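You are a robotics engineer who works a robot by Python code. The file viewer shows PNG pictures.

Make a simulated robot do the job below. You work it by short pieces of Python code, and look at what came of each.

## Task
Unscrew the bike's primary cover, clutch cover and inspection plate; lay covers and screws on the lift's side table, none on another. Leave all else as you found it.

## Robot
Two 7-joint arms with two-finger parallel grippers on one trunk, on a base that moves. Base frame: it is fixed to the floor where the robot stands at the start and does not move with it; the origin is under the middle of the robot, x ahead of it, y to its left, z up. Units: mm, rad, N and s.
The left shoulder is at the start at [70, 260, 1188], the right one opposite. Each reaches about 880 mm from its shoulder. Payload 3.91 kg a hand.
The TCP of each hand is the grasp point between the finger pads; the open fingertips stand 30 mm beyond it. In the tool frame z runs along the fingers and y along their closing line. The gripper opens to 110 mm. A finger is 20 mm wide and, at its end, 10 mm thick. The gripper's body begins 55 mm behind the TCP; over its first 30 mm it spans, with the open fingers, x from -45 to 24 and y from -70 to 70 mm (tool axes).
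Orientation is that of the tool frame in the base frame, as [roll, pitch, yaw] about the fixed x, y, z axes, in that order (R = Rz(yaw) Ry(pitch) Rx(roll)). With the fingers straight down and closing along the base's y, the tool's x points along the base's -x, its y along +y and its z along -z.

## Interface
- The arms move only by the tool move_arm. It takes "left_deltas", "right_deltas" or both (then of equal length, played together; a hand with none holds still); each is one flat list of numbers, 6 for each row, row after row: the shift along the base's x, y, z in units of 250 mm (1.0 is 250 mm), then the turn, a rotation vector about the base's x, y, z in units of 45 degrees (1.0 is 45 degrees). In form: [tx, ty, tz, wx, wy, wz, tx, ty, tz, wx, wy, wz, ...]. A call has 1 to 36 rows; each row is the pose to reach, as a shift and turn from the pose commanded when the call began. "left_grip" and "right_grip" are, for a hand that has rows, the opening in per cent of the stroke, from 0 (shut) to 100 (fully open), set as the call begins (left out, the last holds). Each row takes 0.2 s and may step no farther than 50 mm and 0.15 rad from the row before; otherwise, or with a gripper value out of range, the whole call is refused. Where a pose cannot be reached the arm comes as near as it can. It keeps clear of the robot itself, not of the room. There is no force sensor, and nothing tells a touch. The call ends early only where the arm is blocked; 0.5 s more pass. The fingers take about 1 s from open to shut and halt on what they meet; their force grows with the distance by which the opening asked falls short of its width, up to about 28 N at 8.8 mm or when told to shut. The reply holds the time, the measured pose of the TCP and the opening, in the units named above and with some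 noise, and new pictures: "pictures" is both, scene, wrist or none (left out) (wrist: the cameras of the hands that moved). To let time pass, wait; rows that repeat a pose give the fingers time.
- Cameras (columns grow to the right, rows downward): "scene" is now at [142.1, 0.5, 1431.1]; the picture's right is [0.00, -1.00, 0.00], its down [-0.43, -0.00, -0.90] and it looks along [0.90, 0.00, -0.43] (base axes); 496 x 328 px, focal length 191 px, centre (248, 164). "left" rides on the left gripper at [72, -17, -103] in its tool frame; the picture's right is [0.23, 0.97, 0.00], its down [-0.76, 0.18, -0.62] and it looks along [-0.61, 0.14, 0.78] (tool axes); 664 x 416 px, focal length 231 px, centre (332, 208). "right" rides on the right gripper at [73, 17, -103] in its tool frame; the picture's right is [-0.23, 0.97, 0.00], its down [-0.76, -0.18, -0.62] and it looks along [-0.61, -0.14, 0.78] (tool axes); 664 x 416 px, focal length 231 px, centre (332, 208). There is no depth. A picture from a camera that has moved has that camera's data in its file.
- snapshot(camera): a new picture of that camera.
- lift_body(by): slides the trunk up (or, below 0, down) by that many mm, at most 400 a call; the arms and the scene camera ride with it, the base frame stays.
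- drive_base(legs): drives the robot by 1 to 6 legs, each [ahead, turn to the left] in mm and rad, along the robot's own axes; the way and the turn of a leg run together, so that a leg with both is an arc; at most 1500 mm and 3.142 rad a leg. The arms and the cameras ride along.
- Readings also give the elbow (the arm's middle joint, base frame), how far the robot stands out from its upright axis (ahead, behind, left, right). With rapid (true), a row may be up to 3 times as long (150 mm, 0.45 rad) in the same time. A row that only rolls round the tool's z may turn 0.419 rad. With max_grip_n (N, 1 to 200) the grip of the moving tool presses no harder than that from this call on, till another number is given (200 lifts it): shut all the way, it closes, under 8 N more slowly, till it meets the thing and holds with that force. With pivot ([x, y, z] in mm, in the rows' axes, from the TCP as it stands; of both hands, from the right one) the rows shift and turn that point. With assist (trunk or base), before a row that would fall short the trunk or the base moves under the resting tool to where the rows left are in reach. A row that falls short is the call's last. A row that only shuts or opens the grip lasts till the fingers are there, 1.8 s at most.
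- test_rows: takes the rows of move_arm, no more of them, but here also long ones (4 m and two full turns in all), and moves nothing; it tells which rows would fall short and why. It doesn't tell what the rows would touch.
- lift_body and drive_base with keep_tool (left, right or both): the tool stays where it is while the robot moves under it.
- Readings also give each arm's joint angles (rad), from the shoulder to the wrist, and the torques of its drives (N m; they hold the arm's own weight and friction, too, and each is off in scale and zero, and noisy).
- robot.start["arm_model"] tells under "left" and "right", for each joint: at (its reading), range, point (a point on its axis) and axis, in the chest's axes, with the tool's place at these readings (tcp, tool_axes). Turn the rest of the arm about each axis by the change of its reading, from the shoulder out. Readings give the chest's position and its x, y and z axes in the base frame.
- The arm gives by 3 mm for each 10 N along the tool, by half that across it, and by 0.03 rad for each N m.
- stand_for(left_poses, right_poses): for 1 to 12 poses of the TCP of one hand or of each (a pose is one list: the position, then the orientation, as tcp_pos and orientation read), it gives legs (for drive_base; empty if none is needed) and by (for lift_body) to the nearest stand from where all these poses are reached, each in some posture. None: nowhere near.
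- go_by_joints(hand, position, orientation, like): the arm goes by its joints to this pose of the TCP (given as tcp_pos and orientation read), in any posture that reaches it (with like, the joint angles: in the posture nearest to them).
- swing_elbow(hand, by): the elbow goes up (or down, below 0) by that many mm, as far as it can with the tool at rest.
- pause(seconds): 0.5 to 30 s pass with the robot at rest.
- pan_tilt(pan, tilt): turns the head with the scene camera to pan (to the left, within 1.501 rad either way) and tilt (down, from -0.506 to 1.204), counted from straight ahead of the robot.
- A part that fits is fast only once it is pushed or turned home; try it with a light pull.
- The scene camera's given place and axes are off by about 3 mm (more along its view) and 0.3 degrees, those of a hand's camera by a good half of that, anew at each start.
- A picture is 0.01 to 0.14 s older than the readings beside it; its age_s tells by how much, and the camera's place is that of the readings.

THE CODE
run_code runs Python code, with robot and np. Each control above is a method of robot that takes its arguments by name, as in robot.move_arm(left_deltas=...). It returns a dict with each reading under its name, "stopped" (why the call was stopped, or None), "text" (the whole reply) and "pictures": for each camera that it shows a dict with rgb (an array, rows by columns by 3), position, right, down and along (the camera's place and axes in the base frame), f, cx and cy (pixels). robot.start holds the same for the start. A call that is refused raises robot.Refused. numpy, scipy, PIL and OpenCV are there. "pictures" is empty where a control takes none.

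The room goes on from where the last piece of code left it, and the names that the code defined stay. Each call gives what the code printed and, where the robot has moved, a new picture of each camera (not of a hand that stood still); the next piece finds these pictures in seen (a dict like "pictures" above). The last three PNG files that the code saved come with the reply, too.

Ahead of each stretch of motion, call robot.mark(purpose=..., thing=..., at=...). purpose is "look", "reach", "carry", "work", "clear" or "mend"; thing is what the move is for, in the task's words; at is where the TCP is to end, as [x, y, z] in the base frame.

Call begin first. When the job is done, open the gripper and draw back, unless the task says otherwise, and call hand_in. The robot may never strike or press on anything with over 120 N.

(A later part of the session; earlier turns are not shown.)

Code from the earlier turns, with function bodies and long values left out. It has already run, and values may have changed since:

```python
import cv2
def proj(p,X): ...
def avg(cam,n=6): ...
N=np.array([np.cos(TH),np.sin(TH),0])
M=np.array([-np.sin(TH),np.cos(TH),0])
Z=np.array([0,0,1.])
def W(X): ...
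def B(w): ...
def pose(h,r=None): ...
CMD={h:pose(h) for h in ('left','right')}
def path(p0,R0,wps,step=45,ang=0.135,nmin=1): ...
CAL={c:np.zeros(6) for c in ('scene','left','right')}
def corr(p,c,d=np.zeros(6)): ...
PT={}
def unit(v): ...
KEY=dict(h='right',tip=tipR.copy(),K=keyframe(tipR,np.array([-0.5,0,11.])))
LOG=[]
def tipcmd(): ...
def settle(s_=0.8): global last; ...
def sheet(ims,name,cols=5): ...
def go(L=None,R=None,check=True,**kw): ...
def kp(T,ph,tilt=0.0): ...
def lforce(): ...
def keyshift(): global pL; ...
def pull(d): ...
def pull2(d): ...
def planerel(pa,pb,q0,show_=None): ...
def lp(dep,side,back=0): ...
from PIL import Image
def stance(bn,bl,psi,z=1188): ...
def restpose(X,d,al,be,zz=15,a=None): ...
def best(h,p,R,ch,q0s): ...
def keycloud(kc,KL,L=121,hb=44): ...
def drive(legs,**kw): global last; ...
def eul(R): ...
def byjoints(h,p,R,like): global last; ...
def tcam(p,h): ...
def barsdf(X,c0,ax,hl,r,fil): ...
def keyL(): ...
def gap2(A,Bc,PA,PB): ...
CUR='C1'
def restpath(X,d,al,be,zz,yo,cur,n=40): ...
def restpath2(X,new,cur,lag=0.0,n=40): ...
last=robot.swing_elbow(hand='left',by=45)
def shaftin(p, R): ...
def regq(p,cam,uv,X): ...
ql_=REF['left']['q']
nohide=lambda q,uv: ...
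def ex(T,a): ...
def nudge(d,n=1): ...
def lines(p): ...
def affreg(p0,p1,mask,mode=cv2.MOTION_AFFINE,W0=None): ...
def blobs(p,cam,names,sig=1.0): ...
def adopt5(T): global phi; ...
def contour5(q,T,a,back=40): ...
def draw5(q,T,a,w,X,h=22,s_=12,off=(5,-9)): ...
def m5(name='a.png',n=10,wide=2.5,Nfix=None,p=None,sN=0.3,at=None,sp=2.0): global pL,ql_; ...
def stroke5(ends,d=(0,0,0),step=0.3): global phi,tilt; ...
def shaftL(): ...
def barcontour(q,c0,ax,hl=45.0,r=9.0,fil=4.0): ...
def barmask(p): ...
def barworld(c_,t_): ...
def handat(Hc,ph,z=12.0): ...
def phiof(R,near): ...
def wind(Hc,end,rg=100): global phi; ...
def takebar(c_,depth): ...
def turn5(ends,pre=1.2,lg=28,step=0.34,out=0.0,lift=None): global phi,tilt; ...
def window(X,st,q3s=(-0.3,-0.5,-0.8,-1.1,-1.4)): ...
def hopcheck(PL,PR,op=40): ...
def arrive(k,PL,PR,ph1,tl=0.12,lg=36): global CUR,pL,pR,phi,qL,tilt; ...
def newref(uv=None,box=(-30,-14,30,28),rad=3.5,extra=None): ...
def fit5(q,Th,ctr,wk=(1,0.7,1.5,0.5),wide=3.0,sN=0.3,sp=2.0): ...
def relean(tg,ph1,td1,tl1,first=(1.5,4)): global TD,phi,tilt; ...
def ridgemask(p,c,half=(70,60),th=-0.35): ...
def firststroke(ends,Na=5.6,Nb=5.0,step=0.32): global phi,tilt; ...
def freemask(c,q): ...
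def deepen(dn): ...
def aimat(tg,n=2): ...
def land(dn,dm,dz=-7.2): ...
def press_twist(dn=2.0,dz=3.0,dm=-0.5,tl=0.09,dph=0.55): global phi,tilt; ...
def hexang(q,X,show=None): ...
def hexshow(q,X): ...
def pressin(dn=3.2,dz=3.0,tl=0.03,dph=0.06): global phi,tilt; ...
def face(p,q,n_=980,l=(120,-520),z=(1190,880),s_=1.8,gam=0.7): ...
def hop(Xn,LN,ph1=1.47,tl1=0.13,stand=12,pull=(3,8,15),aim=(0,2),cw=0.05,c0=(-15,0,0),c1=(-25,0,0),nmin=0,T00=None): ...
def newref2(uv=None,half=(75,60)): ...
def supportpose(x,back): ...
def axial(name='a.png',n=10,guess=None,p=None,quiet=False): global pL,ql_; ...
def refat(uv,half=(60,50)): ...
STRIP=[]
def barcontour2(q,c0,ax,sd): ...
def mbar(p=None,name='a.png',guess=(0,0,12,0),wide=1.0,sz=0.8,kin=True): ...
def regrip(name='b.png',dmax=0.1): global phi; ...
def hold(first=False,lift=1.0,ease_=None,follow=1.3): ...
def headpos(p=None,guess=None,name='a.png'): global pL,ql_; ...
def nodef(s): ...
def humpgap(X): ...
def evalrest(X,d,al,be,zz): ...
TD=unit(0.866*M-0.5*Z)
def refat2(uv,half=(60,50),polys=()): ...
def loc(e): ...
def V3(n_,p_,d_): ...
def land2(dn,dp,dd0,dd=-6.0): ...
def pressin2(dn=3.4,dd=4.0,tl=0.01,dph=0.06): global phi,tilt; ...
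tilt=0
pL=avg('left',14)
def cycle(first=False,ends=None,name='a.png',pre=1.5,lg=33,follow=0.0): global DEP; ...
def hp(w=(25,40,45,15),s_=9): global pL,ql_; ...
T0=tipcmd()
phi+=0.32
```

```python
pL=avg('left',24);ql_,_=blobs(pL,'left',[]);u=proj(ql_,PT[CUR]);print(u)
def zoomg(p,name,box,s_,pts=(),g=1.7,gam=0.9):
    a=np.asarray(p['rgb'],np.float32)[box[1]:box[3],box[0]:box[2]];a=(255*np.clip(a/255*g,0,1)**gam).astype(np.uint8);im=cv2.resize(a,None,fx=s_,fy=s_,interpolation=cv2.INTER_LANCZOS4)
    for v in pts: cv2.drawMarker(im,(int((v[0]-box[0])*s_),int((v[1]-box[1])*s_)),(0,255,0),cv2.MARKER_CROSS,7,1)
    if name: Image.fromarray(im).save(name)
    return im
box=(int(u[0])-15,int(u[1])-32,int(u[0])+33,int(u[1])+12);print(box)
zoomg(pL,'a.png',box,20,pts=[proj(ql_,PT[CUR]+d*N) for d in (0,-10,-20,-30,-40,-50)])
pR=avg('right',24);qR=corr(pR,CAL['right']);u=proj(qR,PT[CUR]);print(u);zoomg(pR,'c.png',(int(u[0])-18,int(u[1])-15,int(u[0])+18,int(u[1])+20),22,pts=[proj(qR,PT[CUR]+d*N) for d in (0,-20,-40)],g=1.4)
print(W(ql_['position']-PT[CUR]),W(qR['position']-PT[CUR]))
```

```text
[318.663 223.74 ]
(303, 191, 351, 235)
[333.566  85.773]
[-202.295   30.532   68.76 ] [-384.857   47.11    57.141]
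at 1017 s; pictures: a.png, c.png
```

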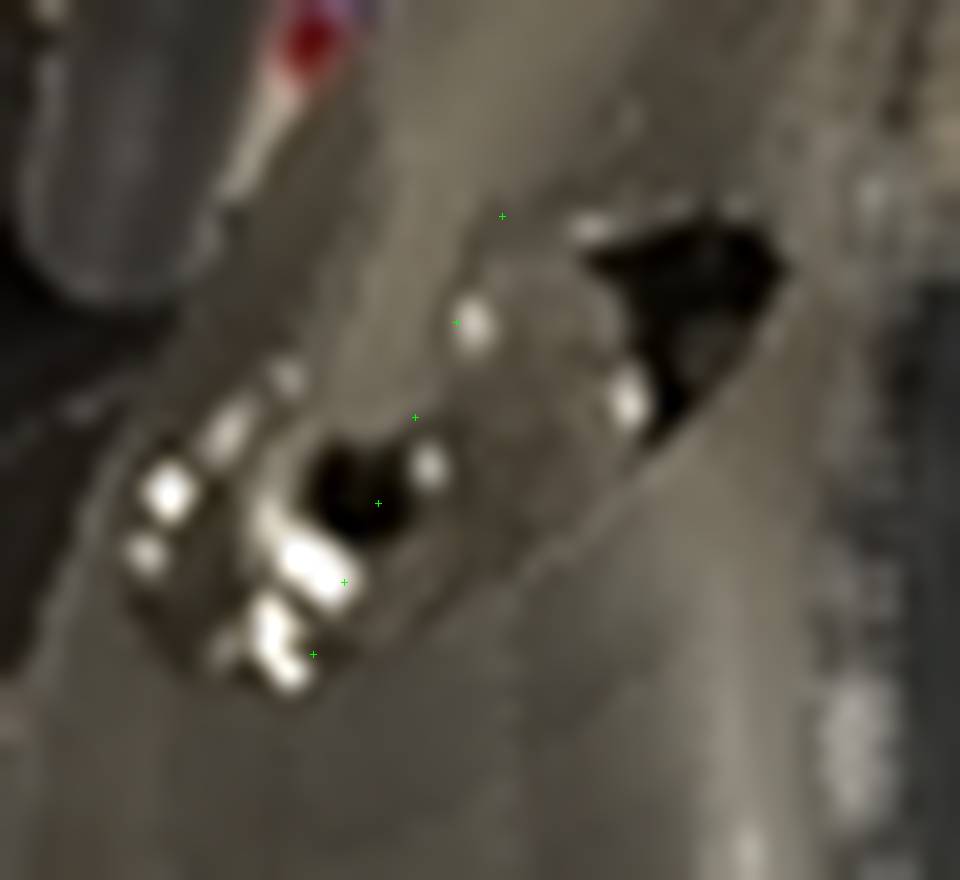

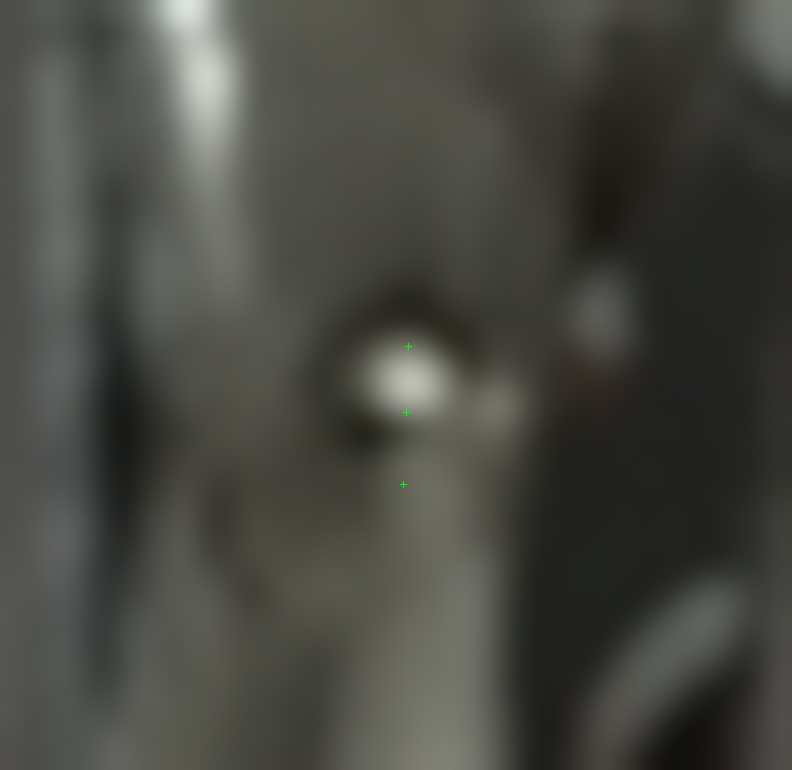

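```python
robot.mark(purpose='mend',thing='primary cover screw: set the key into it again',at=[float(x) for x in kp(PT[CUR]-10*N,-3.35)[0]])
ph1=-3.35;td=unit(-(np.cos(ph1)*M+np.sin(ph1)*Z));print(W(td))
e=m5(p=pL,at=[-29.5,-0.5,-0.5],name='b.png');print(e);T=LOG[-1]['T'];adopt5(T-((T-tipcmd())@N)*N)
relean(W(-25*N+0.6*td-0.6*Z),ph1,td,0.13,first=());e=m5(at=W(tipcmd()-PT[CUR]),wide=4,sp=3);print(loc(e))
```

```text
[-0.     0.978 -0.207]
t 1017.3 phi -4.16 tip [-29.51  -2.63   0.45] cmd [-30.5  -0.5   0.5] axis [-0.006 -0.002] score 34 err [ 1.7 -1.3  1.9] scale -0.45 tq [16.23, -1.91, 5.55, 0.52, 3.07, 0.41, 0.26]
[-29.506  -2.633   0.447]
tip in tool [ -2.4   1.  252.6]
t 1019.1 phi -3.35 tip [-25.02  -1.34   1.97] cmd [-25.    0.6  -0.7] axis [ 0.123 -0.017] score 30 err [ 0.  -1.1  0.3] scale -0.42 tq [15.78, -1.5, 6.63, 0.54, 3.5, 0.22, 0.25]
[-25.02   1.04  -1.72]
at 1019 s; pictures: scene, right, b.png, a.png
```

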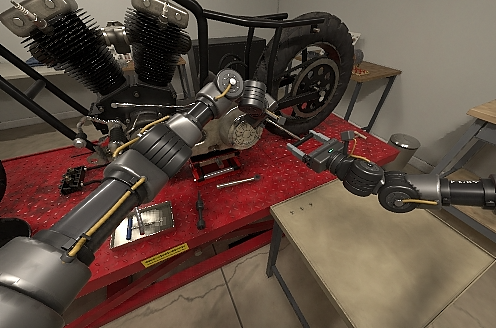

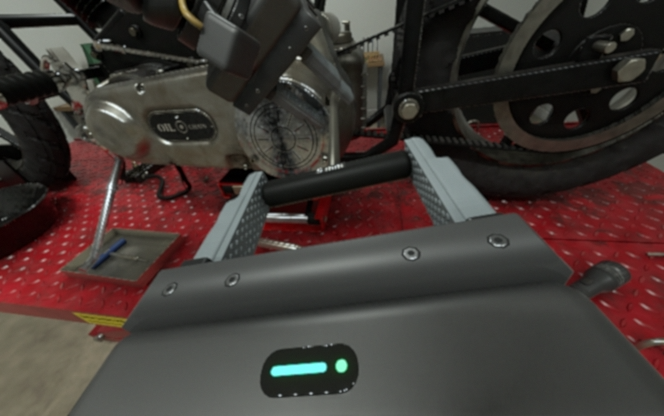

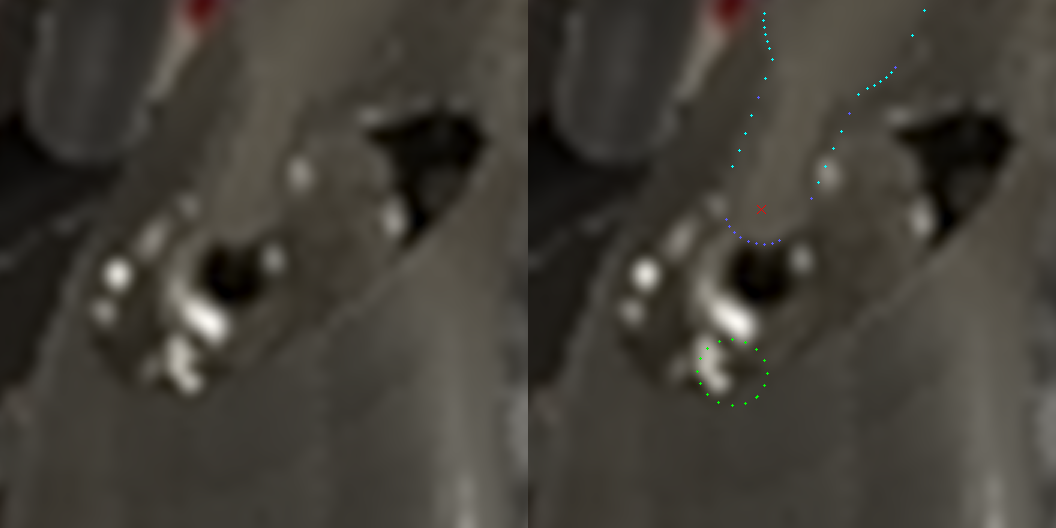

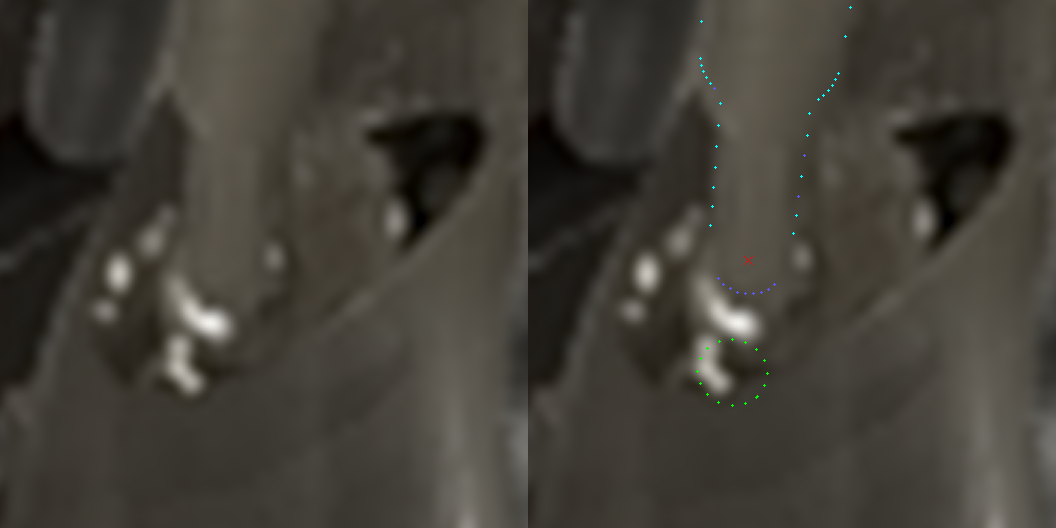

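```python
T=LOG[-1]['T'];aimat([-22,0.5,-0.4],2);e=m5(at=[-22,0.5,-0.4],wide=3,sp=3);print(loc(e))
```

```text
tip in tool [ -0.2   3.4 252.3]
t 1020.4 phi -3.35 tip [-21.99   2.39   1.26] cmd [-22.    0.5  -0.4] axis [ 0.143 -0.023] score 35 err [ 1.5 -1.4  0.8] scale -0.39 tq [15.67, -0.86, 6.69, 0.52, 3.49, 0.22, 0.25]
[-21.99   2.29   2.08]
at 1020 s; pictures: scene, right, a.png
```

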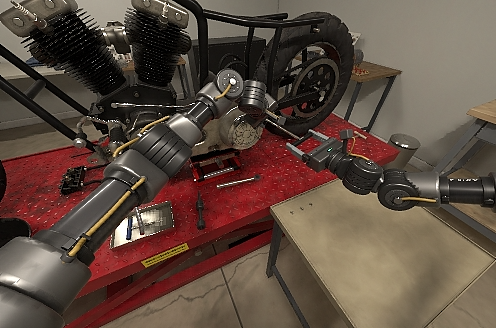

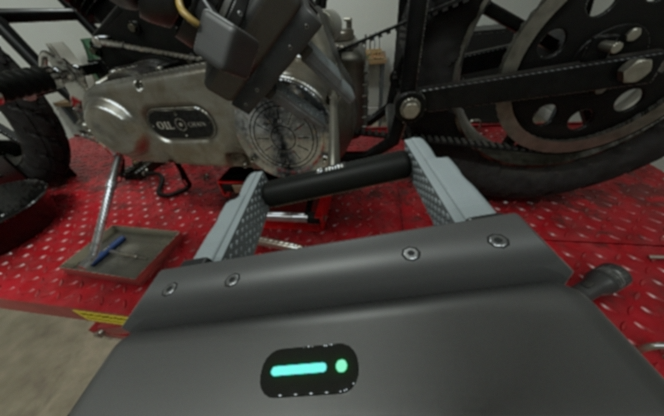

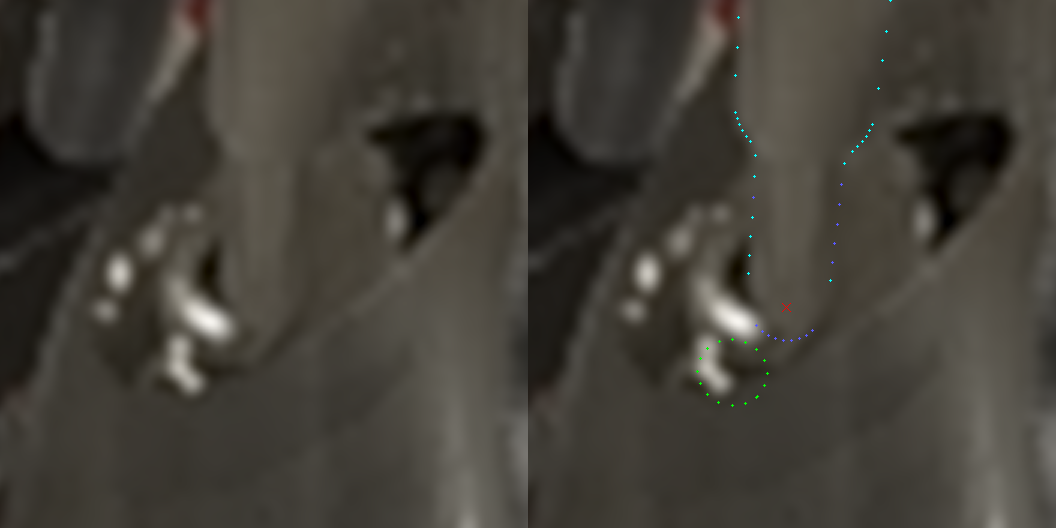

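```python
nudge([-0.3,-1.2,-1.6]);e=m5(at=[-21.5,0.7,-0.3],wide=3,sp=3);print(loc(e))
```

```text
t 1021.4 phi -3.35 tip [-21.51  -0.09  -0.79] cmd [-22.3  -0.7  -2. ] axis [ 0.128 -0.021] score 29 err [ 1.6 -0.7 -0.2] scale -0.41 tq [16.17, -1.36, 6.72, 0.45, 3.49, 0.21, 0.26]
[-21.51  -0.73   0.08]
at 1021 s; pictures: scene, a.png
```

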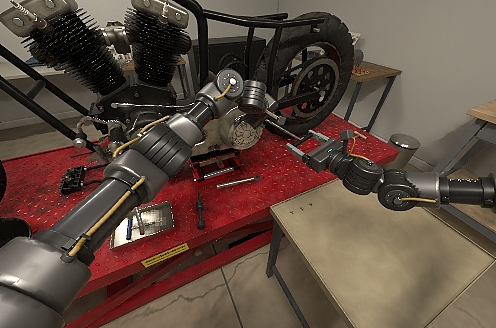

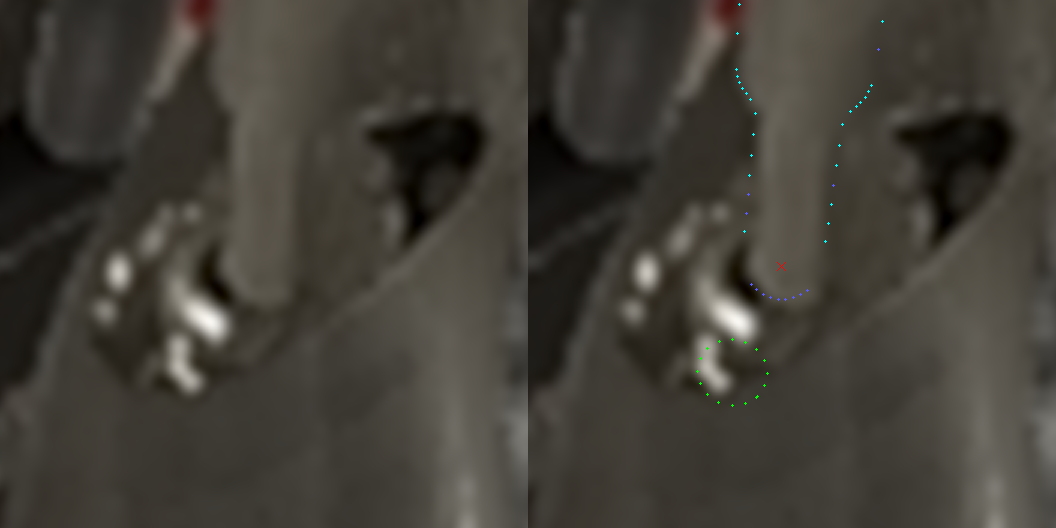

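```python
T0=tipcmd();go(R=[kp(T0+V3(*d),phi,tilt) for d in ([2,0.4,0],[5,0.5,0.2],[9,0.6,0.5],[12,0.6,0.7],[13,0.6,0.7])],quiet=True);settle(0.5);e=m5(at=[-9.5,0.7,-0.3],wide=3,sp=3);print(loc(e))
```

```text
t 1023.2 phi -3.35 tip [-9.51  1.43 -1.14] cmd [-9.3  0.1 -1.6] axis [ 0.139 -0.028] score 30 err [-1.2 -1.7  0.8] scale -0.75 tq [16.36, -1.78, 7.04, 0.08, 3.52, 0.19, 0.24]
[-9.51 -0.27  1.63]
at 1023 s; pictures: scene, right, a.png
```

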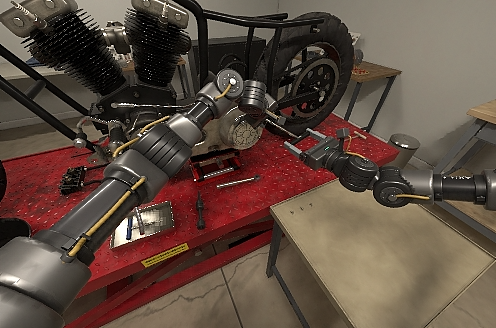

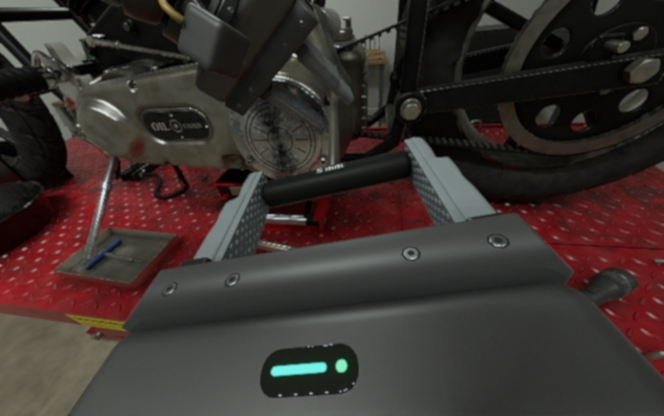

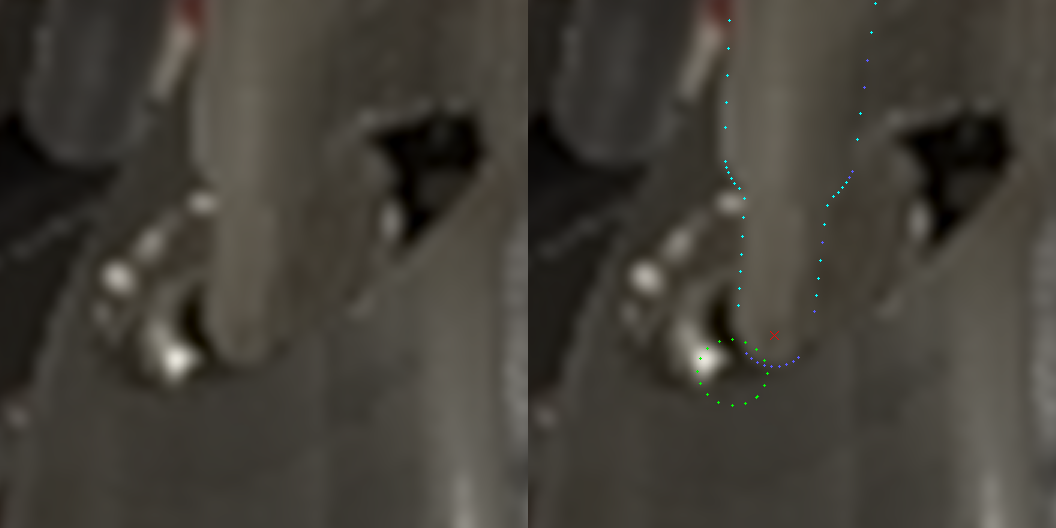

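```python
T0=tipcmd();go(R=[kp(T0+V3(*d),phi,tilt) for d in ([0.2,0.2,-1.5],[0.3,0.2,-4],[0.3,0.2,-6])],quiet=True);settle(0.5);e=m5(at=[-9.2,0,-0.2],wide=3,sp=3);print(loc(e))
```

```text
t 1024.9 phi -3.35 tip [-9.21 -0.32 -0.28] cmd [-9.  -5.7 -0.1] axis [ 0.158 -0.031] score 37 err [-0.1 -0.3  0.5] scale -0.68 tq [16.67, -0.93, 7.12, -0.9, 3.77, -0.35, 0.27]
[-9.21 -0.41 -0.26]
at 1025 s; pictures: scene, right, a.png
```

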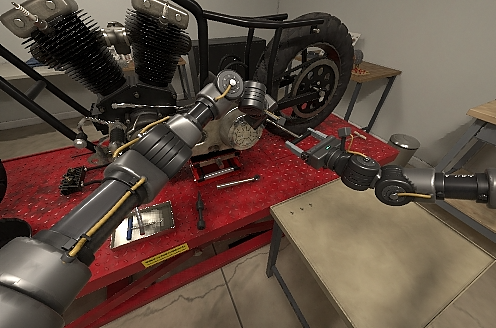

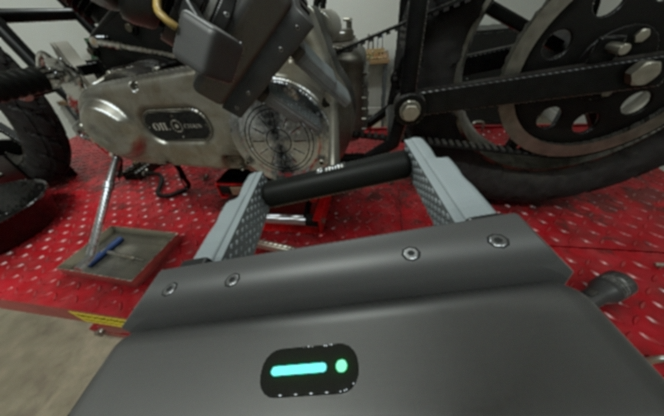

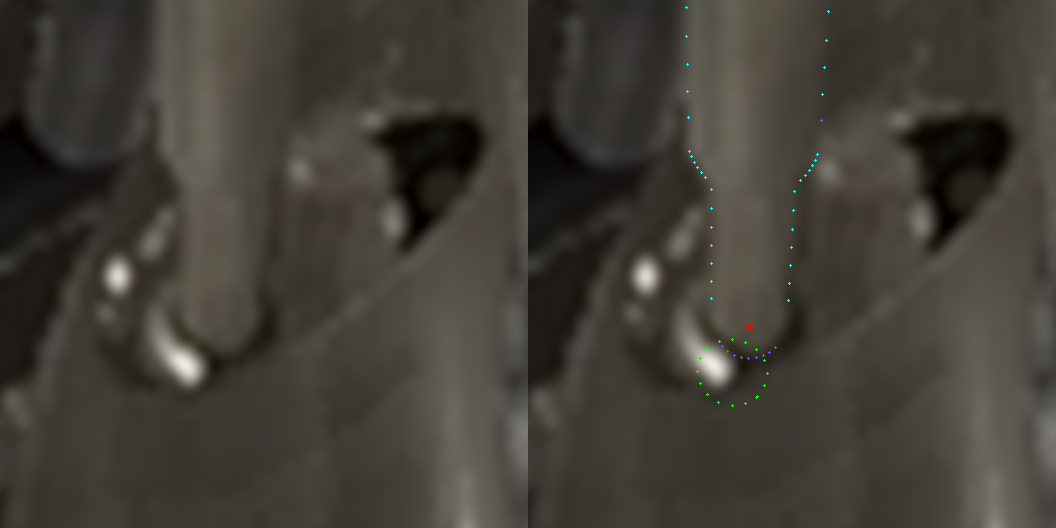

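```python
T0=tipcmd();P=[kp(T0+V3(5.0*min(1,1.6*t),0,4.4*t),phi-0.05*t,tilt+(0.02-tilt)*t) for t in (0.2,0.45,0.75,1)]
go(R=P,quiet=True);phi-=0.05;tilt=0.02;settle(0.5);e=m5(at=[-5.5,0,0],wide=3,sp=3,sN=1.5);print(loc(e))
```

```text
t 1026.7 phi -3.40 tip [-5.51 -0.78  0.43] cmd [-4.  -1.4 -1. ] axis [ 0.031 -0.002] score 39 err [-2.3 -2.7  1. ] scale -0.95 tq [16.31, -1.98, 6.75, 0.13, 2.82, 0.45, 0.26]
[-5.51 -0.02 -0.85]
at 1027 s; pictures: scene, right, a.png
```

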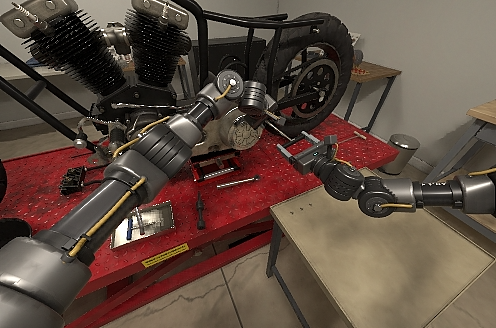

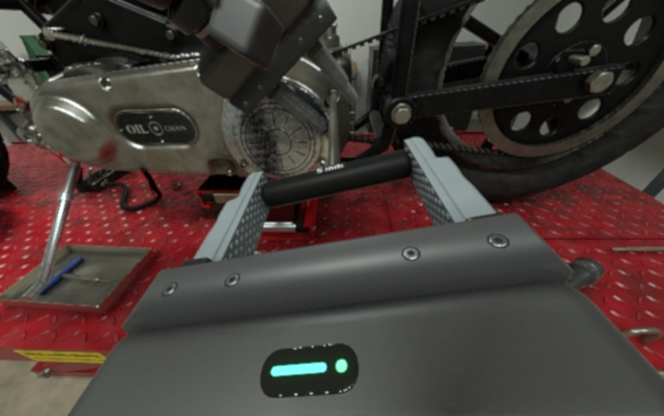

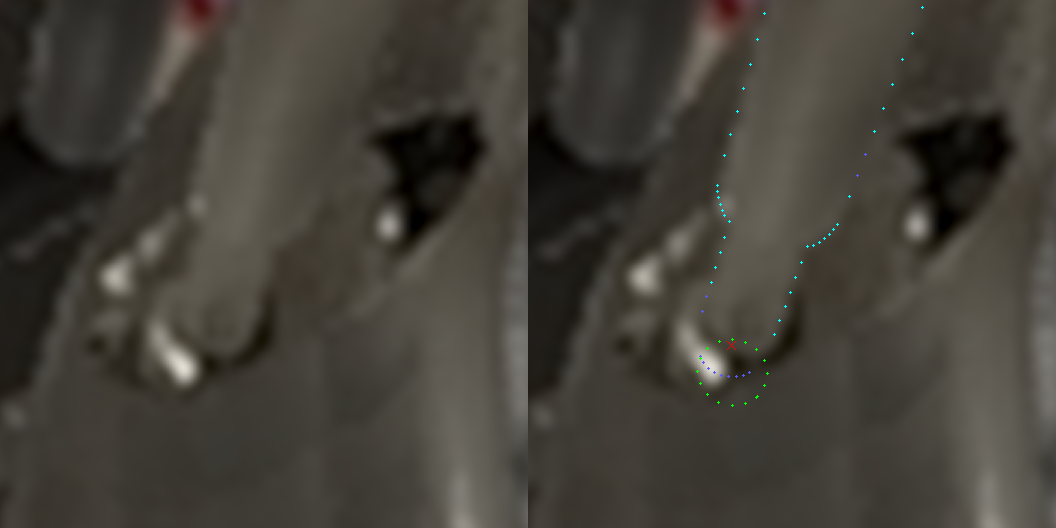

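```python
robot.mark(purpose='work',thing='primary cover screw: draw it out wedged on the key',at=[float(x) for x in CMD['right'][0]-30*N])
T0=tipcmd();l0=tilt*TD;l1=0.15*unit(Z+0.55*M);P=[]
for t,d in ((0.15,0),(0.45,0),(0.8,-0.5),(1,-1.5),(1,-3),(1,-6),(1,-10),(1,-14),(1,-17)):
    l=l0+(l1-l0)*t;TD=unit(l);P.append(kp(T0+d*N+0.6*t*M,phi,np.linalg.norm(l)))
tilt=0.15;go(R=P,quiet=True);settle(0.5);STRIP.clear();hp();print(last['right_joint torques'])
```

```text
weak match 0.8343229214981115
[-21.   -0.8  -1. ] [11.4 -1.7  4.9]
[9.92, 2.71, 0.83, 3.67, 1.0, 0.52, 0.21]
at 1029 s; pictures: scene, right, left, a.png
```

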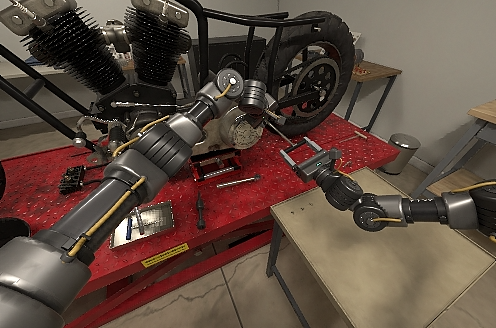

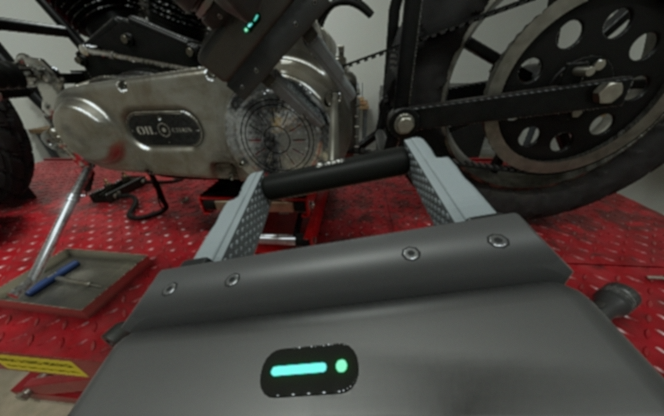

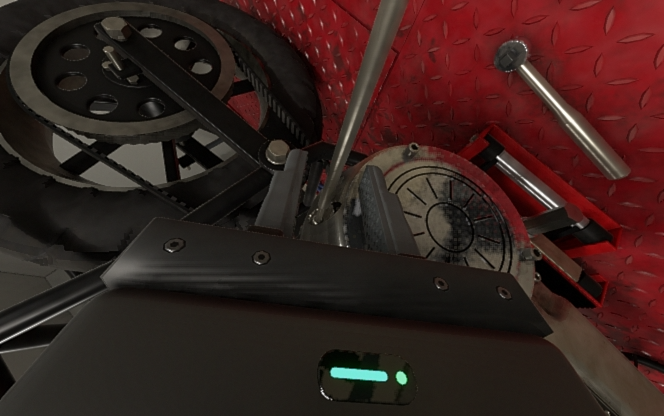

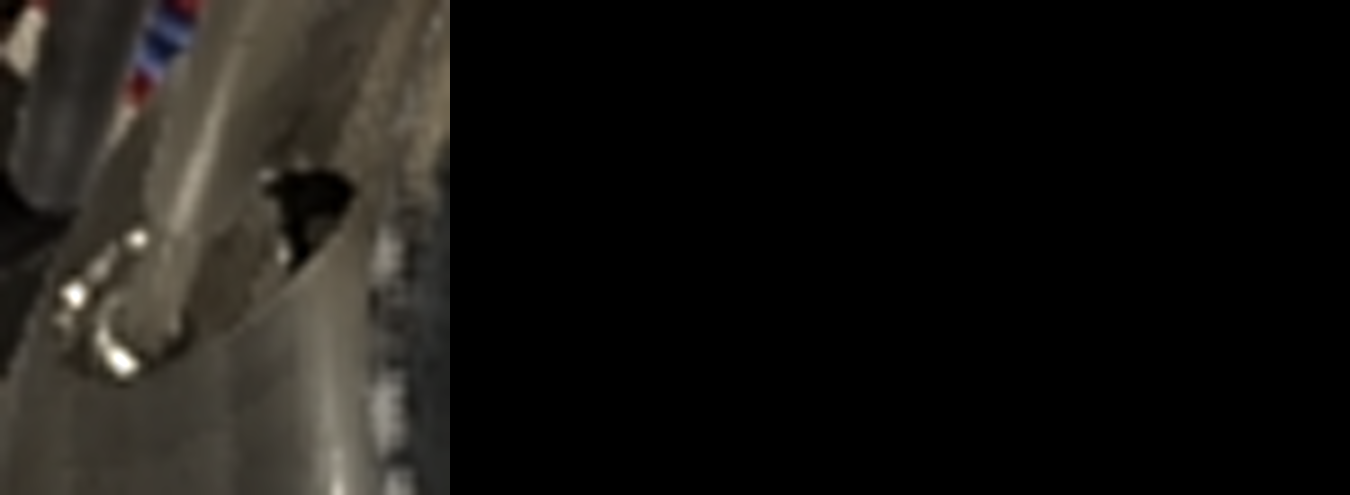

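```python
robot.mark(purpose='mend',thing='primary cover screw: ease the wedged key',at=[float(x) for x in CMD['right'][0]+14*N])
T0=tipcmd();go(R=[kp(T0+d*N,phi,t) for d,t in ((5,0.15),(11,0.14),(14,0.11),(14.5,0.08))],quiet=True);tilt=0.08;settle(0.5);hp();print(last['right_joint torques'])
c_,t_=mbar(None,'b.png',guess=(0,-1,19,0),wide=0.7,kin=False,sz=3,pw=0.2)
```

```text
[-6.5 -0.8 -1. ] [-3.6 -3.5 -0.9]
[16.57, -1.88, 7.05, 0.47, 3.02, 0.56, 0.25]
 bar [ 1.9 -1.2 20.9] turn 0.003 score 37;
at 1031 s; pictures: scene, right, left, a.png, b.png
```

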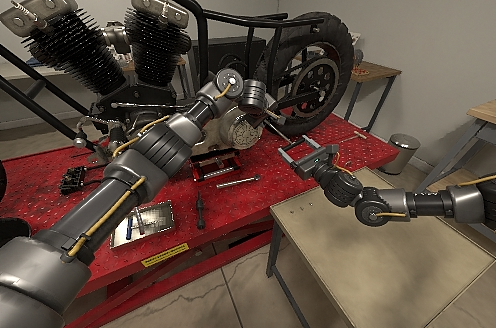

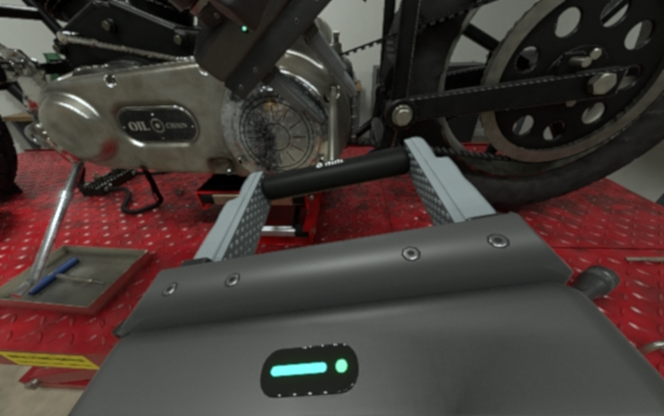

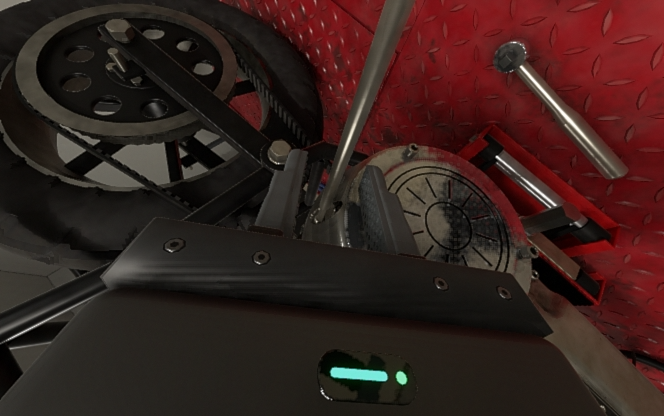

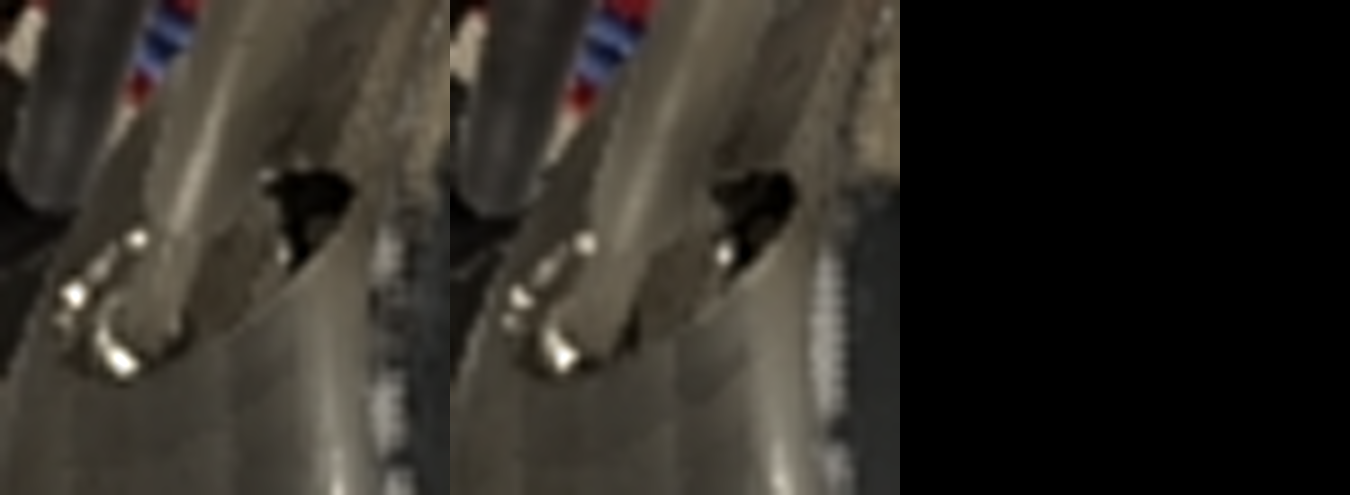

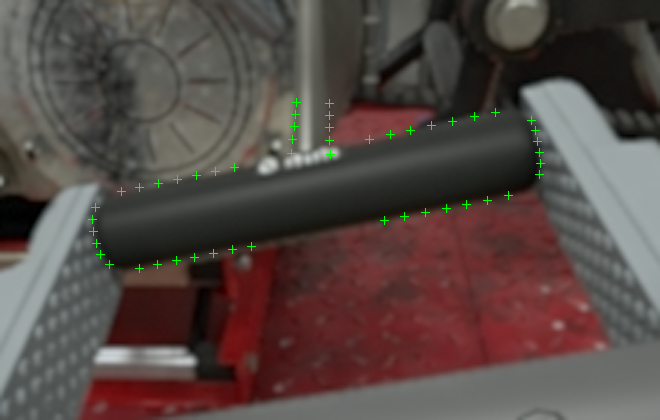

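```python
KEY['ctr']=np.array([1.5,-0.3,22.0]);adopt5(tipcmd()+3.3*N+B([0,0.3,0.6]))
p0,R0=CMD['right'];T0=tipcmd();print(W(T0-PT[CUR]),W(R0@KEY['K'][:,2]))
ph0=phi;P=path(p0,R0,[kp(T0-1.2*N,phi-0.05,0.04),kp(T0-1.8*N,phi-0.3,0.03),kp(T0-2.2*N,phi-0.55,0.03),kp(T0-2.6*N,phi-0.65,0.03)],ang=0.14)
robot.mark(purpose='work',thing='primary cover screw',at=[float(x) for x in P[-1][0]])
go(R=P,quiet=True);phi-=0.65;tilt=0.03;settle(0.5);hp();print(last['right_joint torques'])
T0=tipcmd();go(R=[kp(T0+d*N,phi-a,t) for d,t,a in ((-0.3,0.06,0.02),(-1,0.09,0.04),(-2.5,0.10,0.06),(-4.5,0.10,0.08))],quiet=True);tilt=0.10;phi-=0.08;settle(0.5);hp();print(last['right_joint torques'])
```

```text
tip in tool [  0.2   3.4 255.6]
[-3.185 -0.515 -0.431] [0.997 0.037 0.065]
[-5.8 -0.5 -0.4] [ 0.3 -1.9 -0.5]
[16.2, -1.63, 6.13, 0.58, 2.63, 0.56, 0.3]
[-10.3  -0.5  -0.4] [ 1.5 -2.5 -0.4]
[15.62, -0.23, 5.1, 1.16, 2.27, 0.42, 0.3]
at 1035 s; pictures: scene, right, a.png
```

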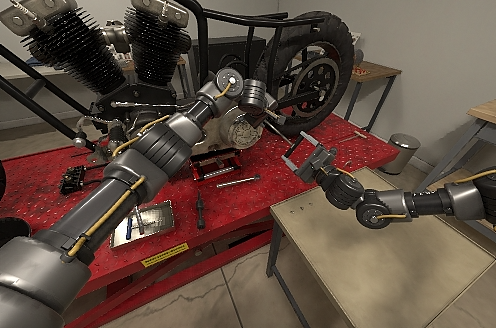

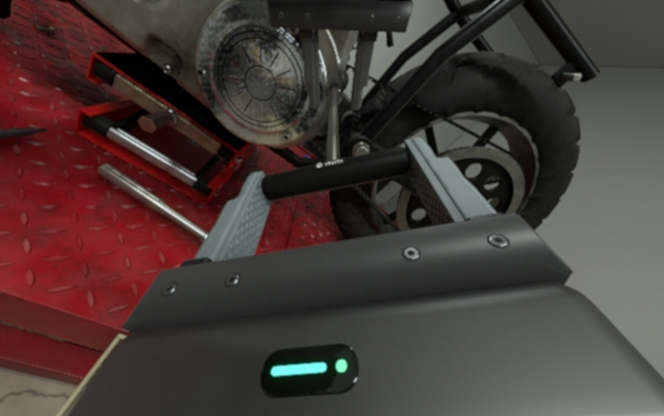

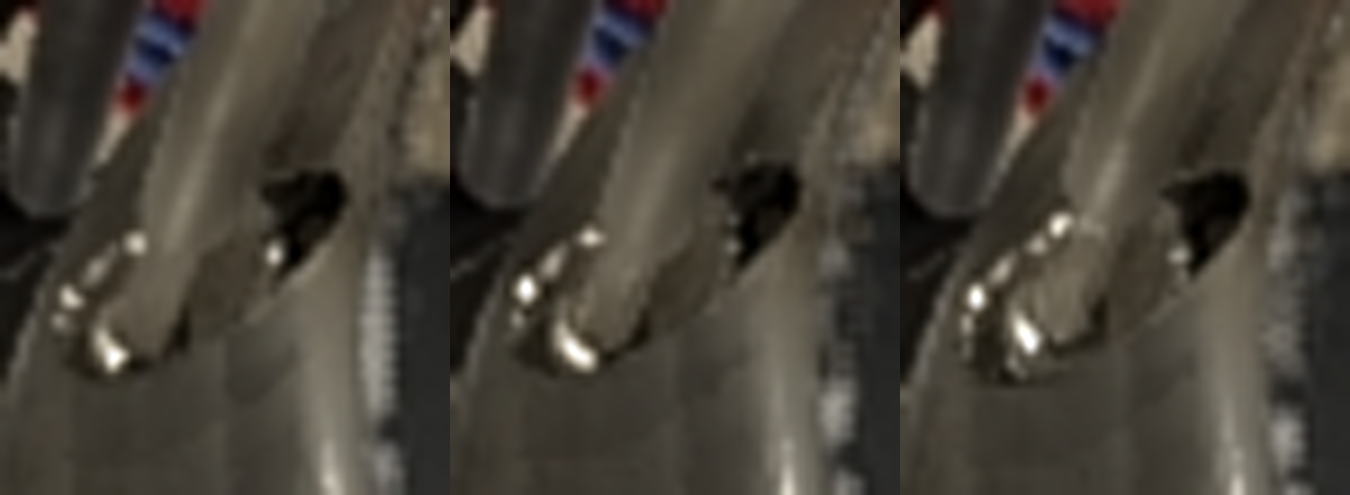

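```python
T0=tipcmd();go(R=[kp(T0+d*N,phi,t) for d,t in ((-1.5,0.11),(-4,0.125),(-6.5,0.14),(-8,0.15))],quiet=True);tilt=0.15;settle(0.5);hp();print(last['right_joint torques'])
```

```text
[-18.3  -0.5  -0.4] [ 0.3 -2.   0.8]
[15.07, -0.6, 5.07, 0.9, 2.42, 0.15, 0.27]
at 1037 s; pictures: scene, right, a.png
```

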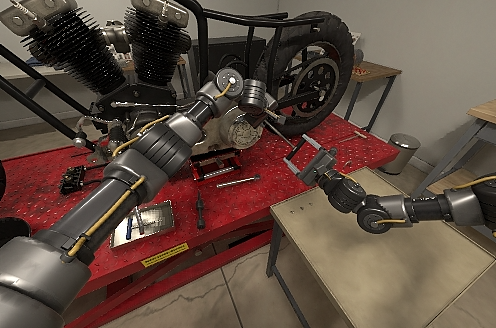

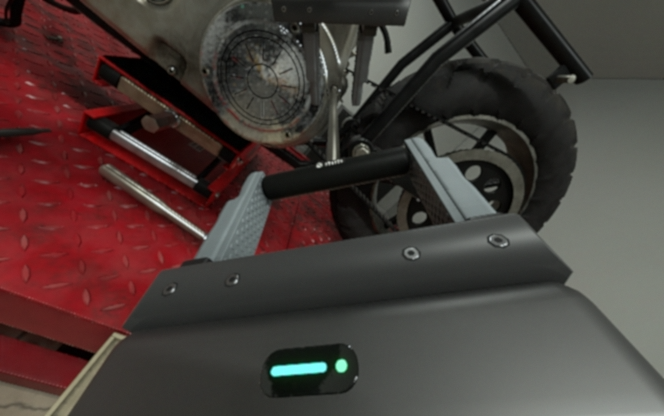

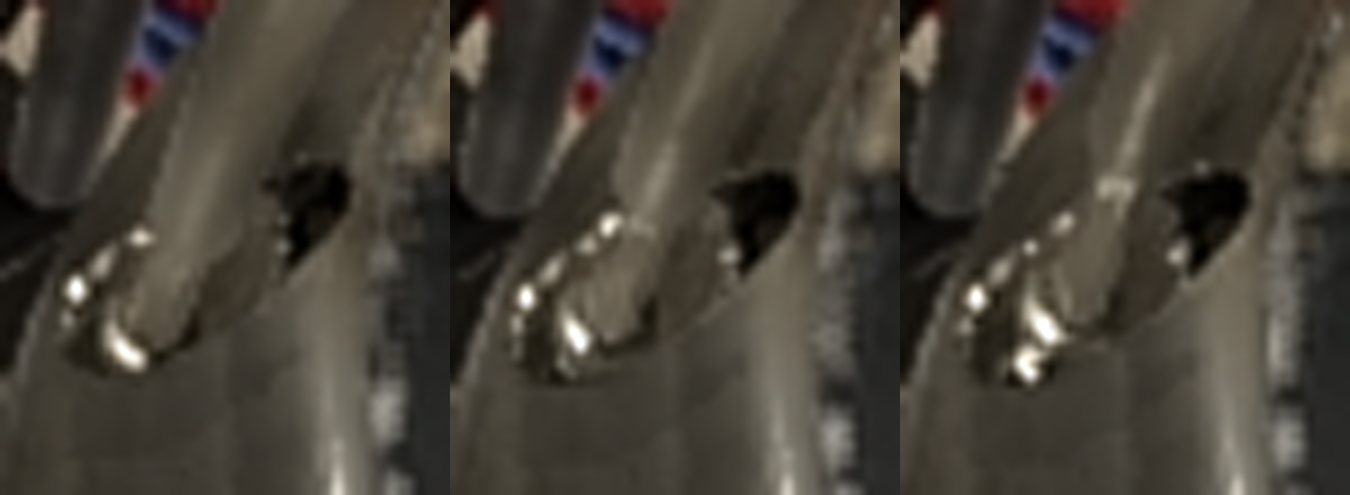

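```python
pL=avg('left',30);ql_,_=blobs(pL,'left',[]);u=proj(ql_,PT[CUR]);print(u)
box=(int(u[0])-15,int(u[1])-32,int(u[0])+33,int(u[1])+12);print(box)
zoomg(pL,'b.png',box,20,pts=[proj(ql_,PT[CUR]+d*N) for d in (0,-10,-20,-30,-40,-50)])
e=m5(p=pL,at=[-18,0,0],wide=3,sp=3,sN=1.0)
```

```text
[318.333 222.846]
(303, 190, 351, 234)
t 1036.7 phi -4.13 tip [-18.12   1.3   -0.11] cmd [-18.3  -0.5  -0.4] axis [0.092 0.126] score 29 err [ 0.3 -2.   0.8] scale -0.52 tq [15.07, -0.6, 5.07, 0.9, 2.42, 0.15, 0.27]
at 1037 s; pictures: b.png, a.png
```

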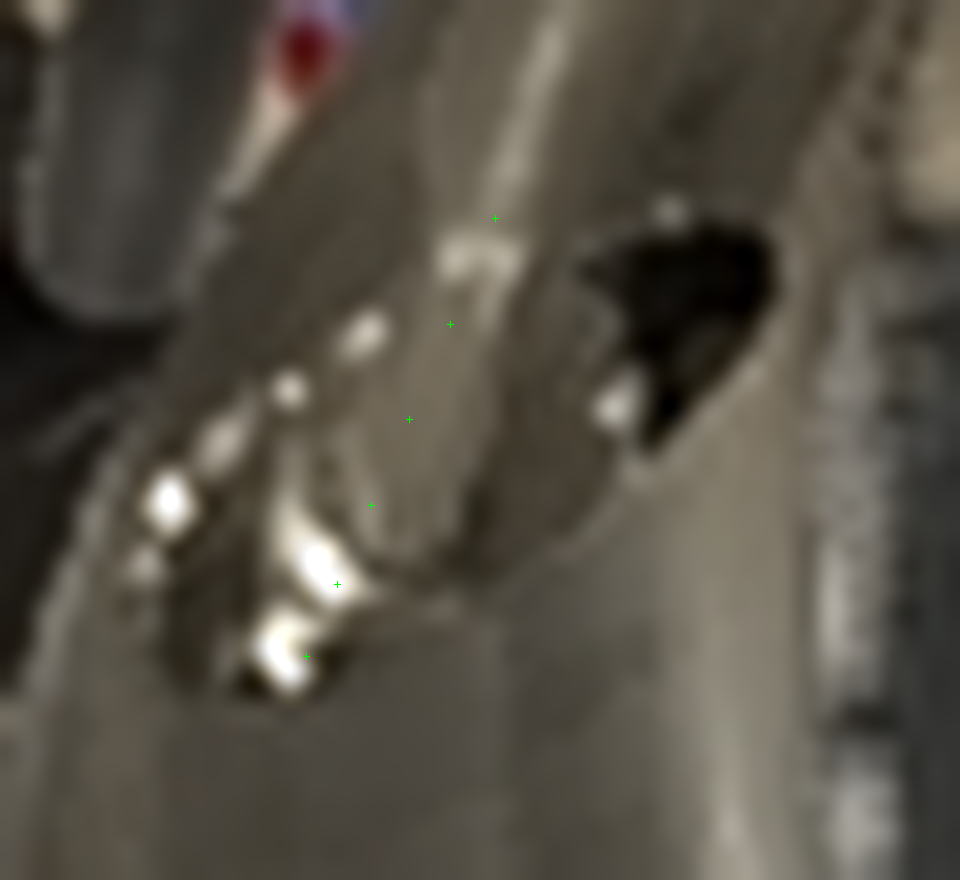

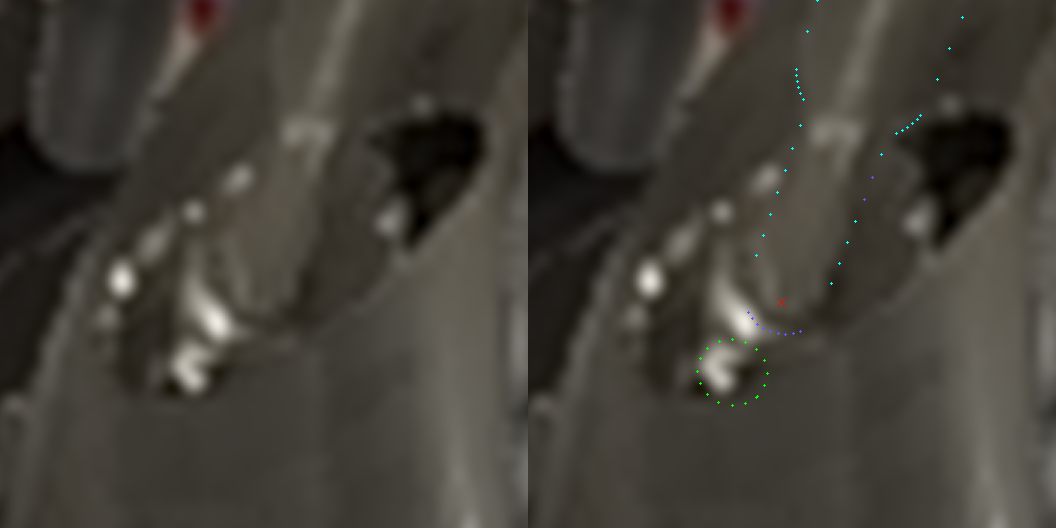

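```python
T0=tipcmd();go(R=[kp(T0+B(d),phi,t) for d,t in (([-0.5,-0.6,0],0.16),([-2.5,-0.8,0],0.17),([-5,-0.8,0],0.18))],quiet=True);tilt=0.18;settle(0.5);hp();print(last['right_joint torques'])
box=(303,190,351,234);zoomg(pL,'b.png',box,20,pts=[proj(ql_,PT[CUR]+d*N) for d in (0,-10,-20,-30,-40,-50)])
```

```text
[-23.3  -1.3  -0.4] [ 0.4 -3.4  0. ]
[15.12, -0.76, 5.3, 1.31, 2.54, 0.33, 0.25]
at 1038 s; pictures: scene, right, a.png, b.png
```

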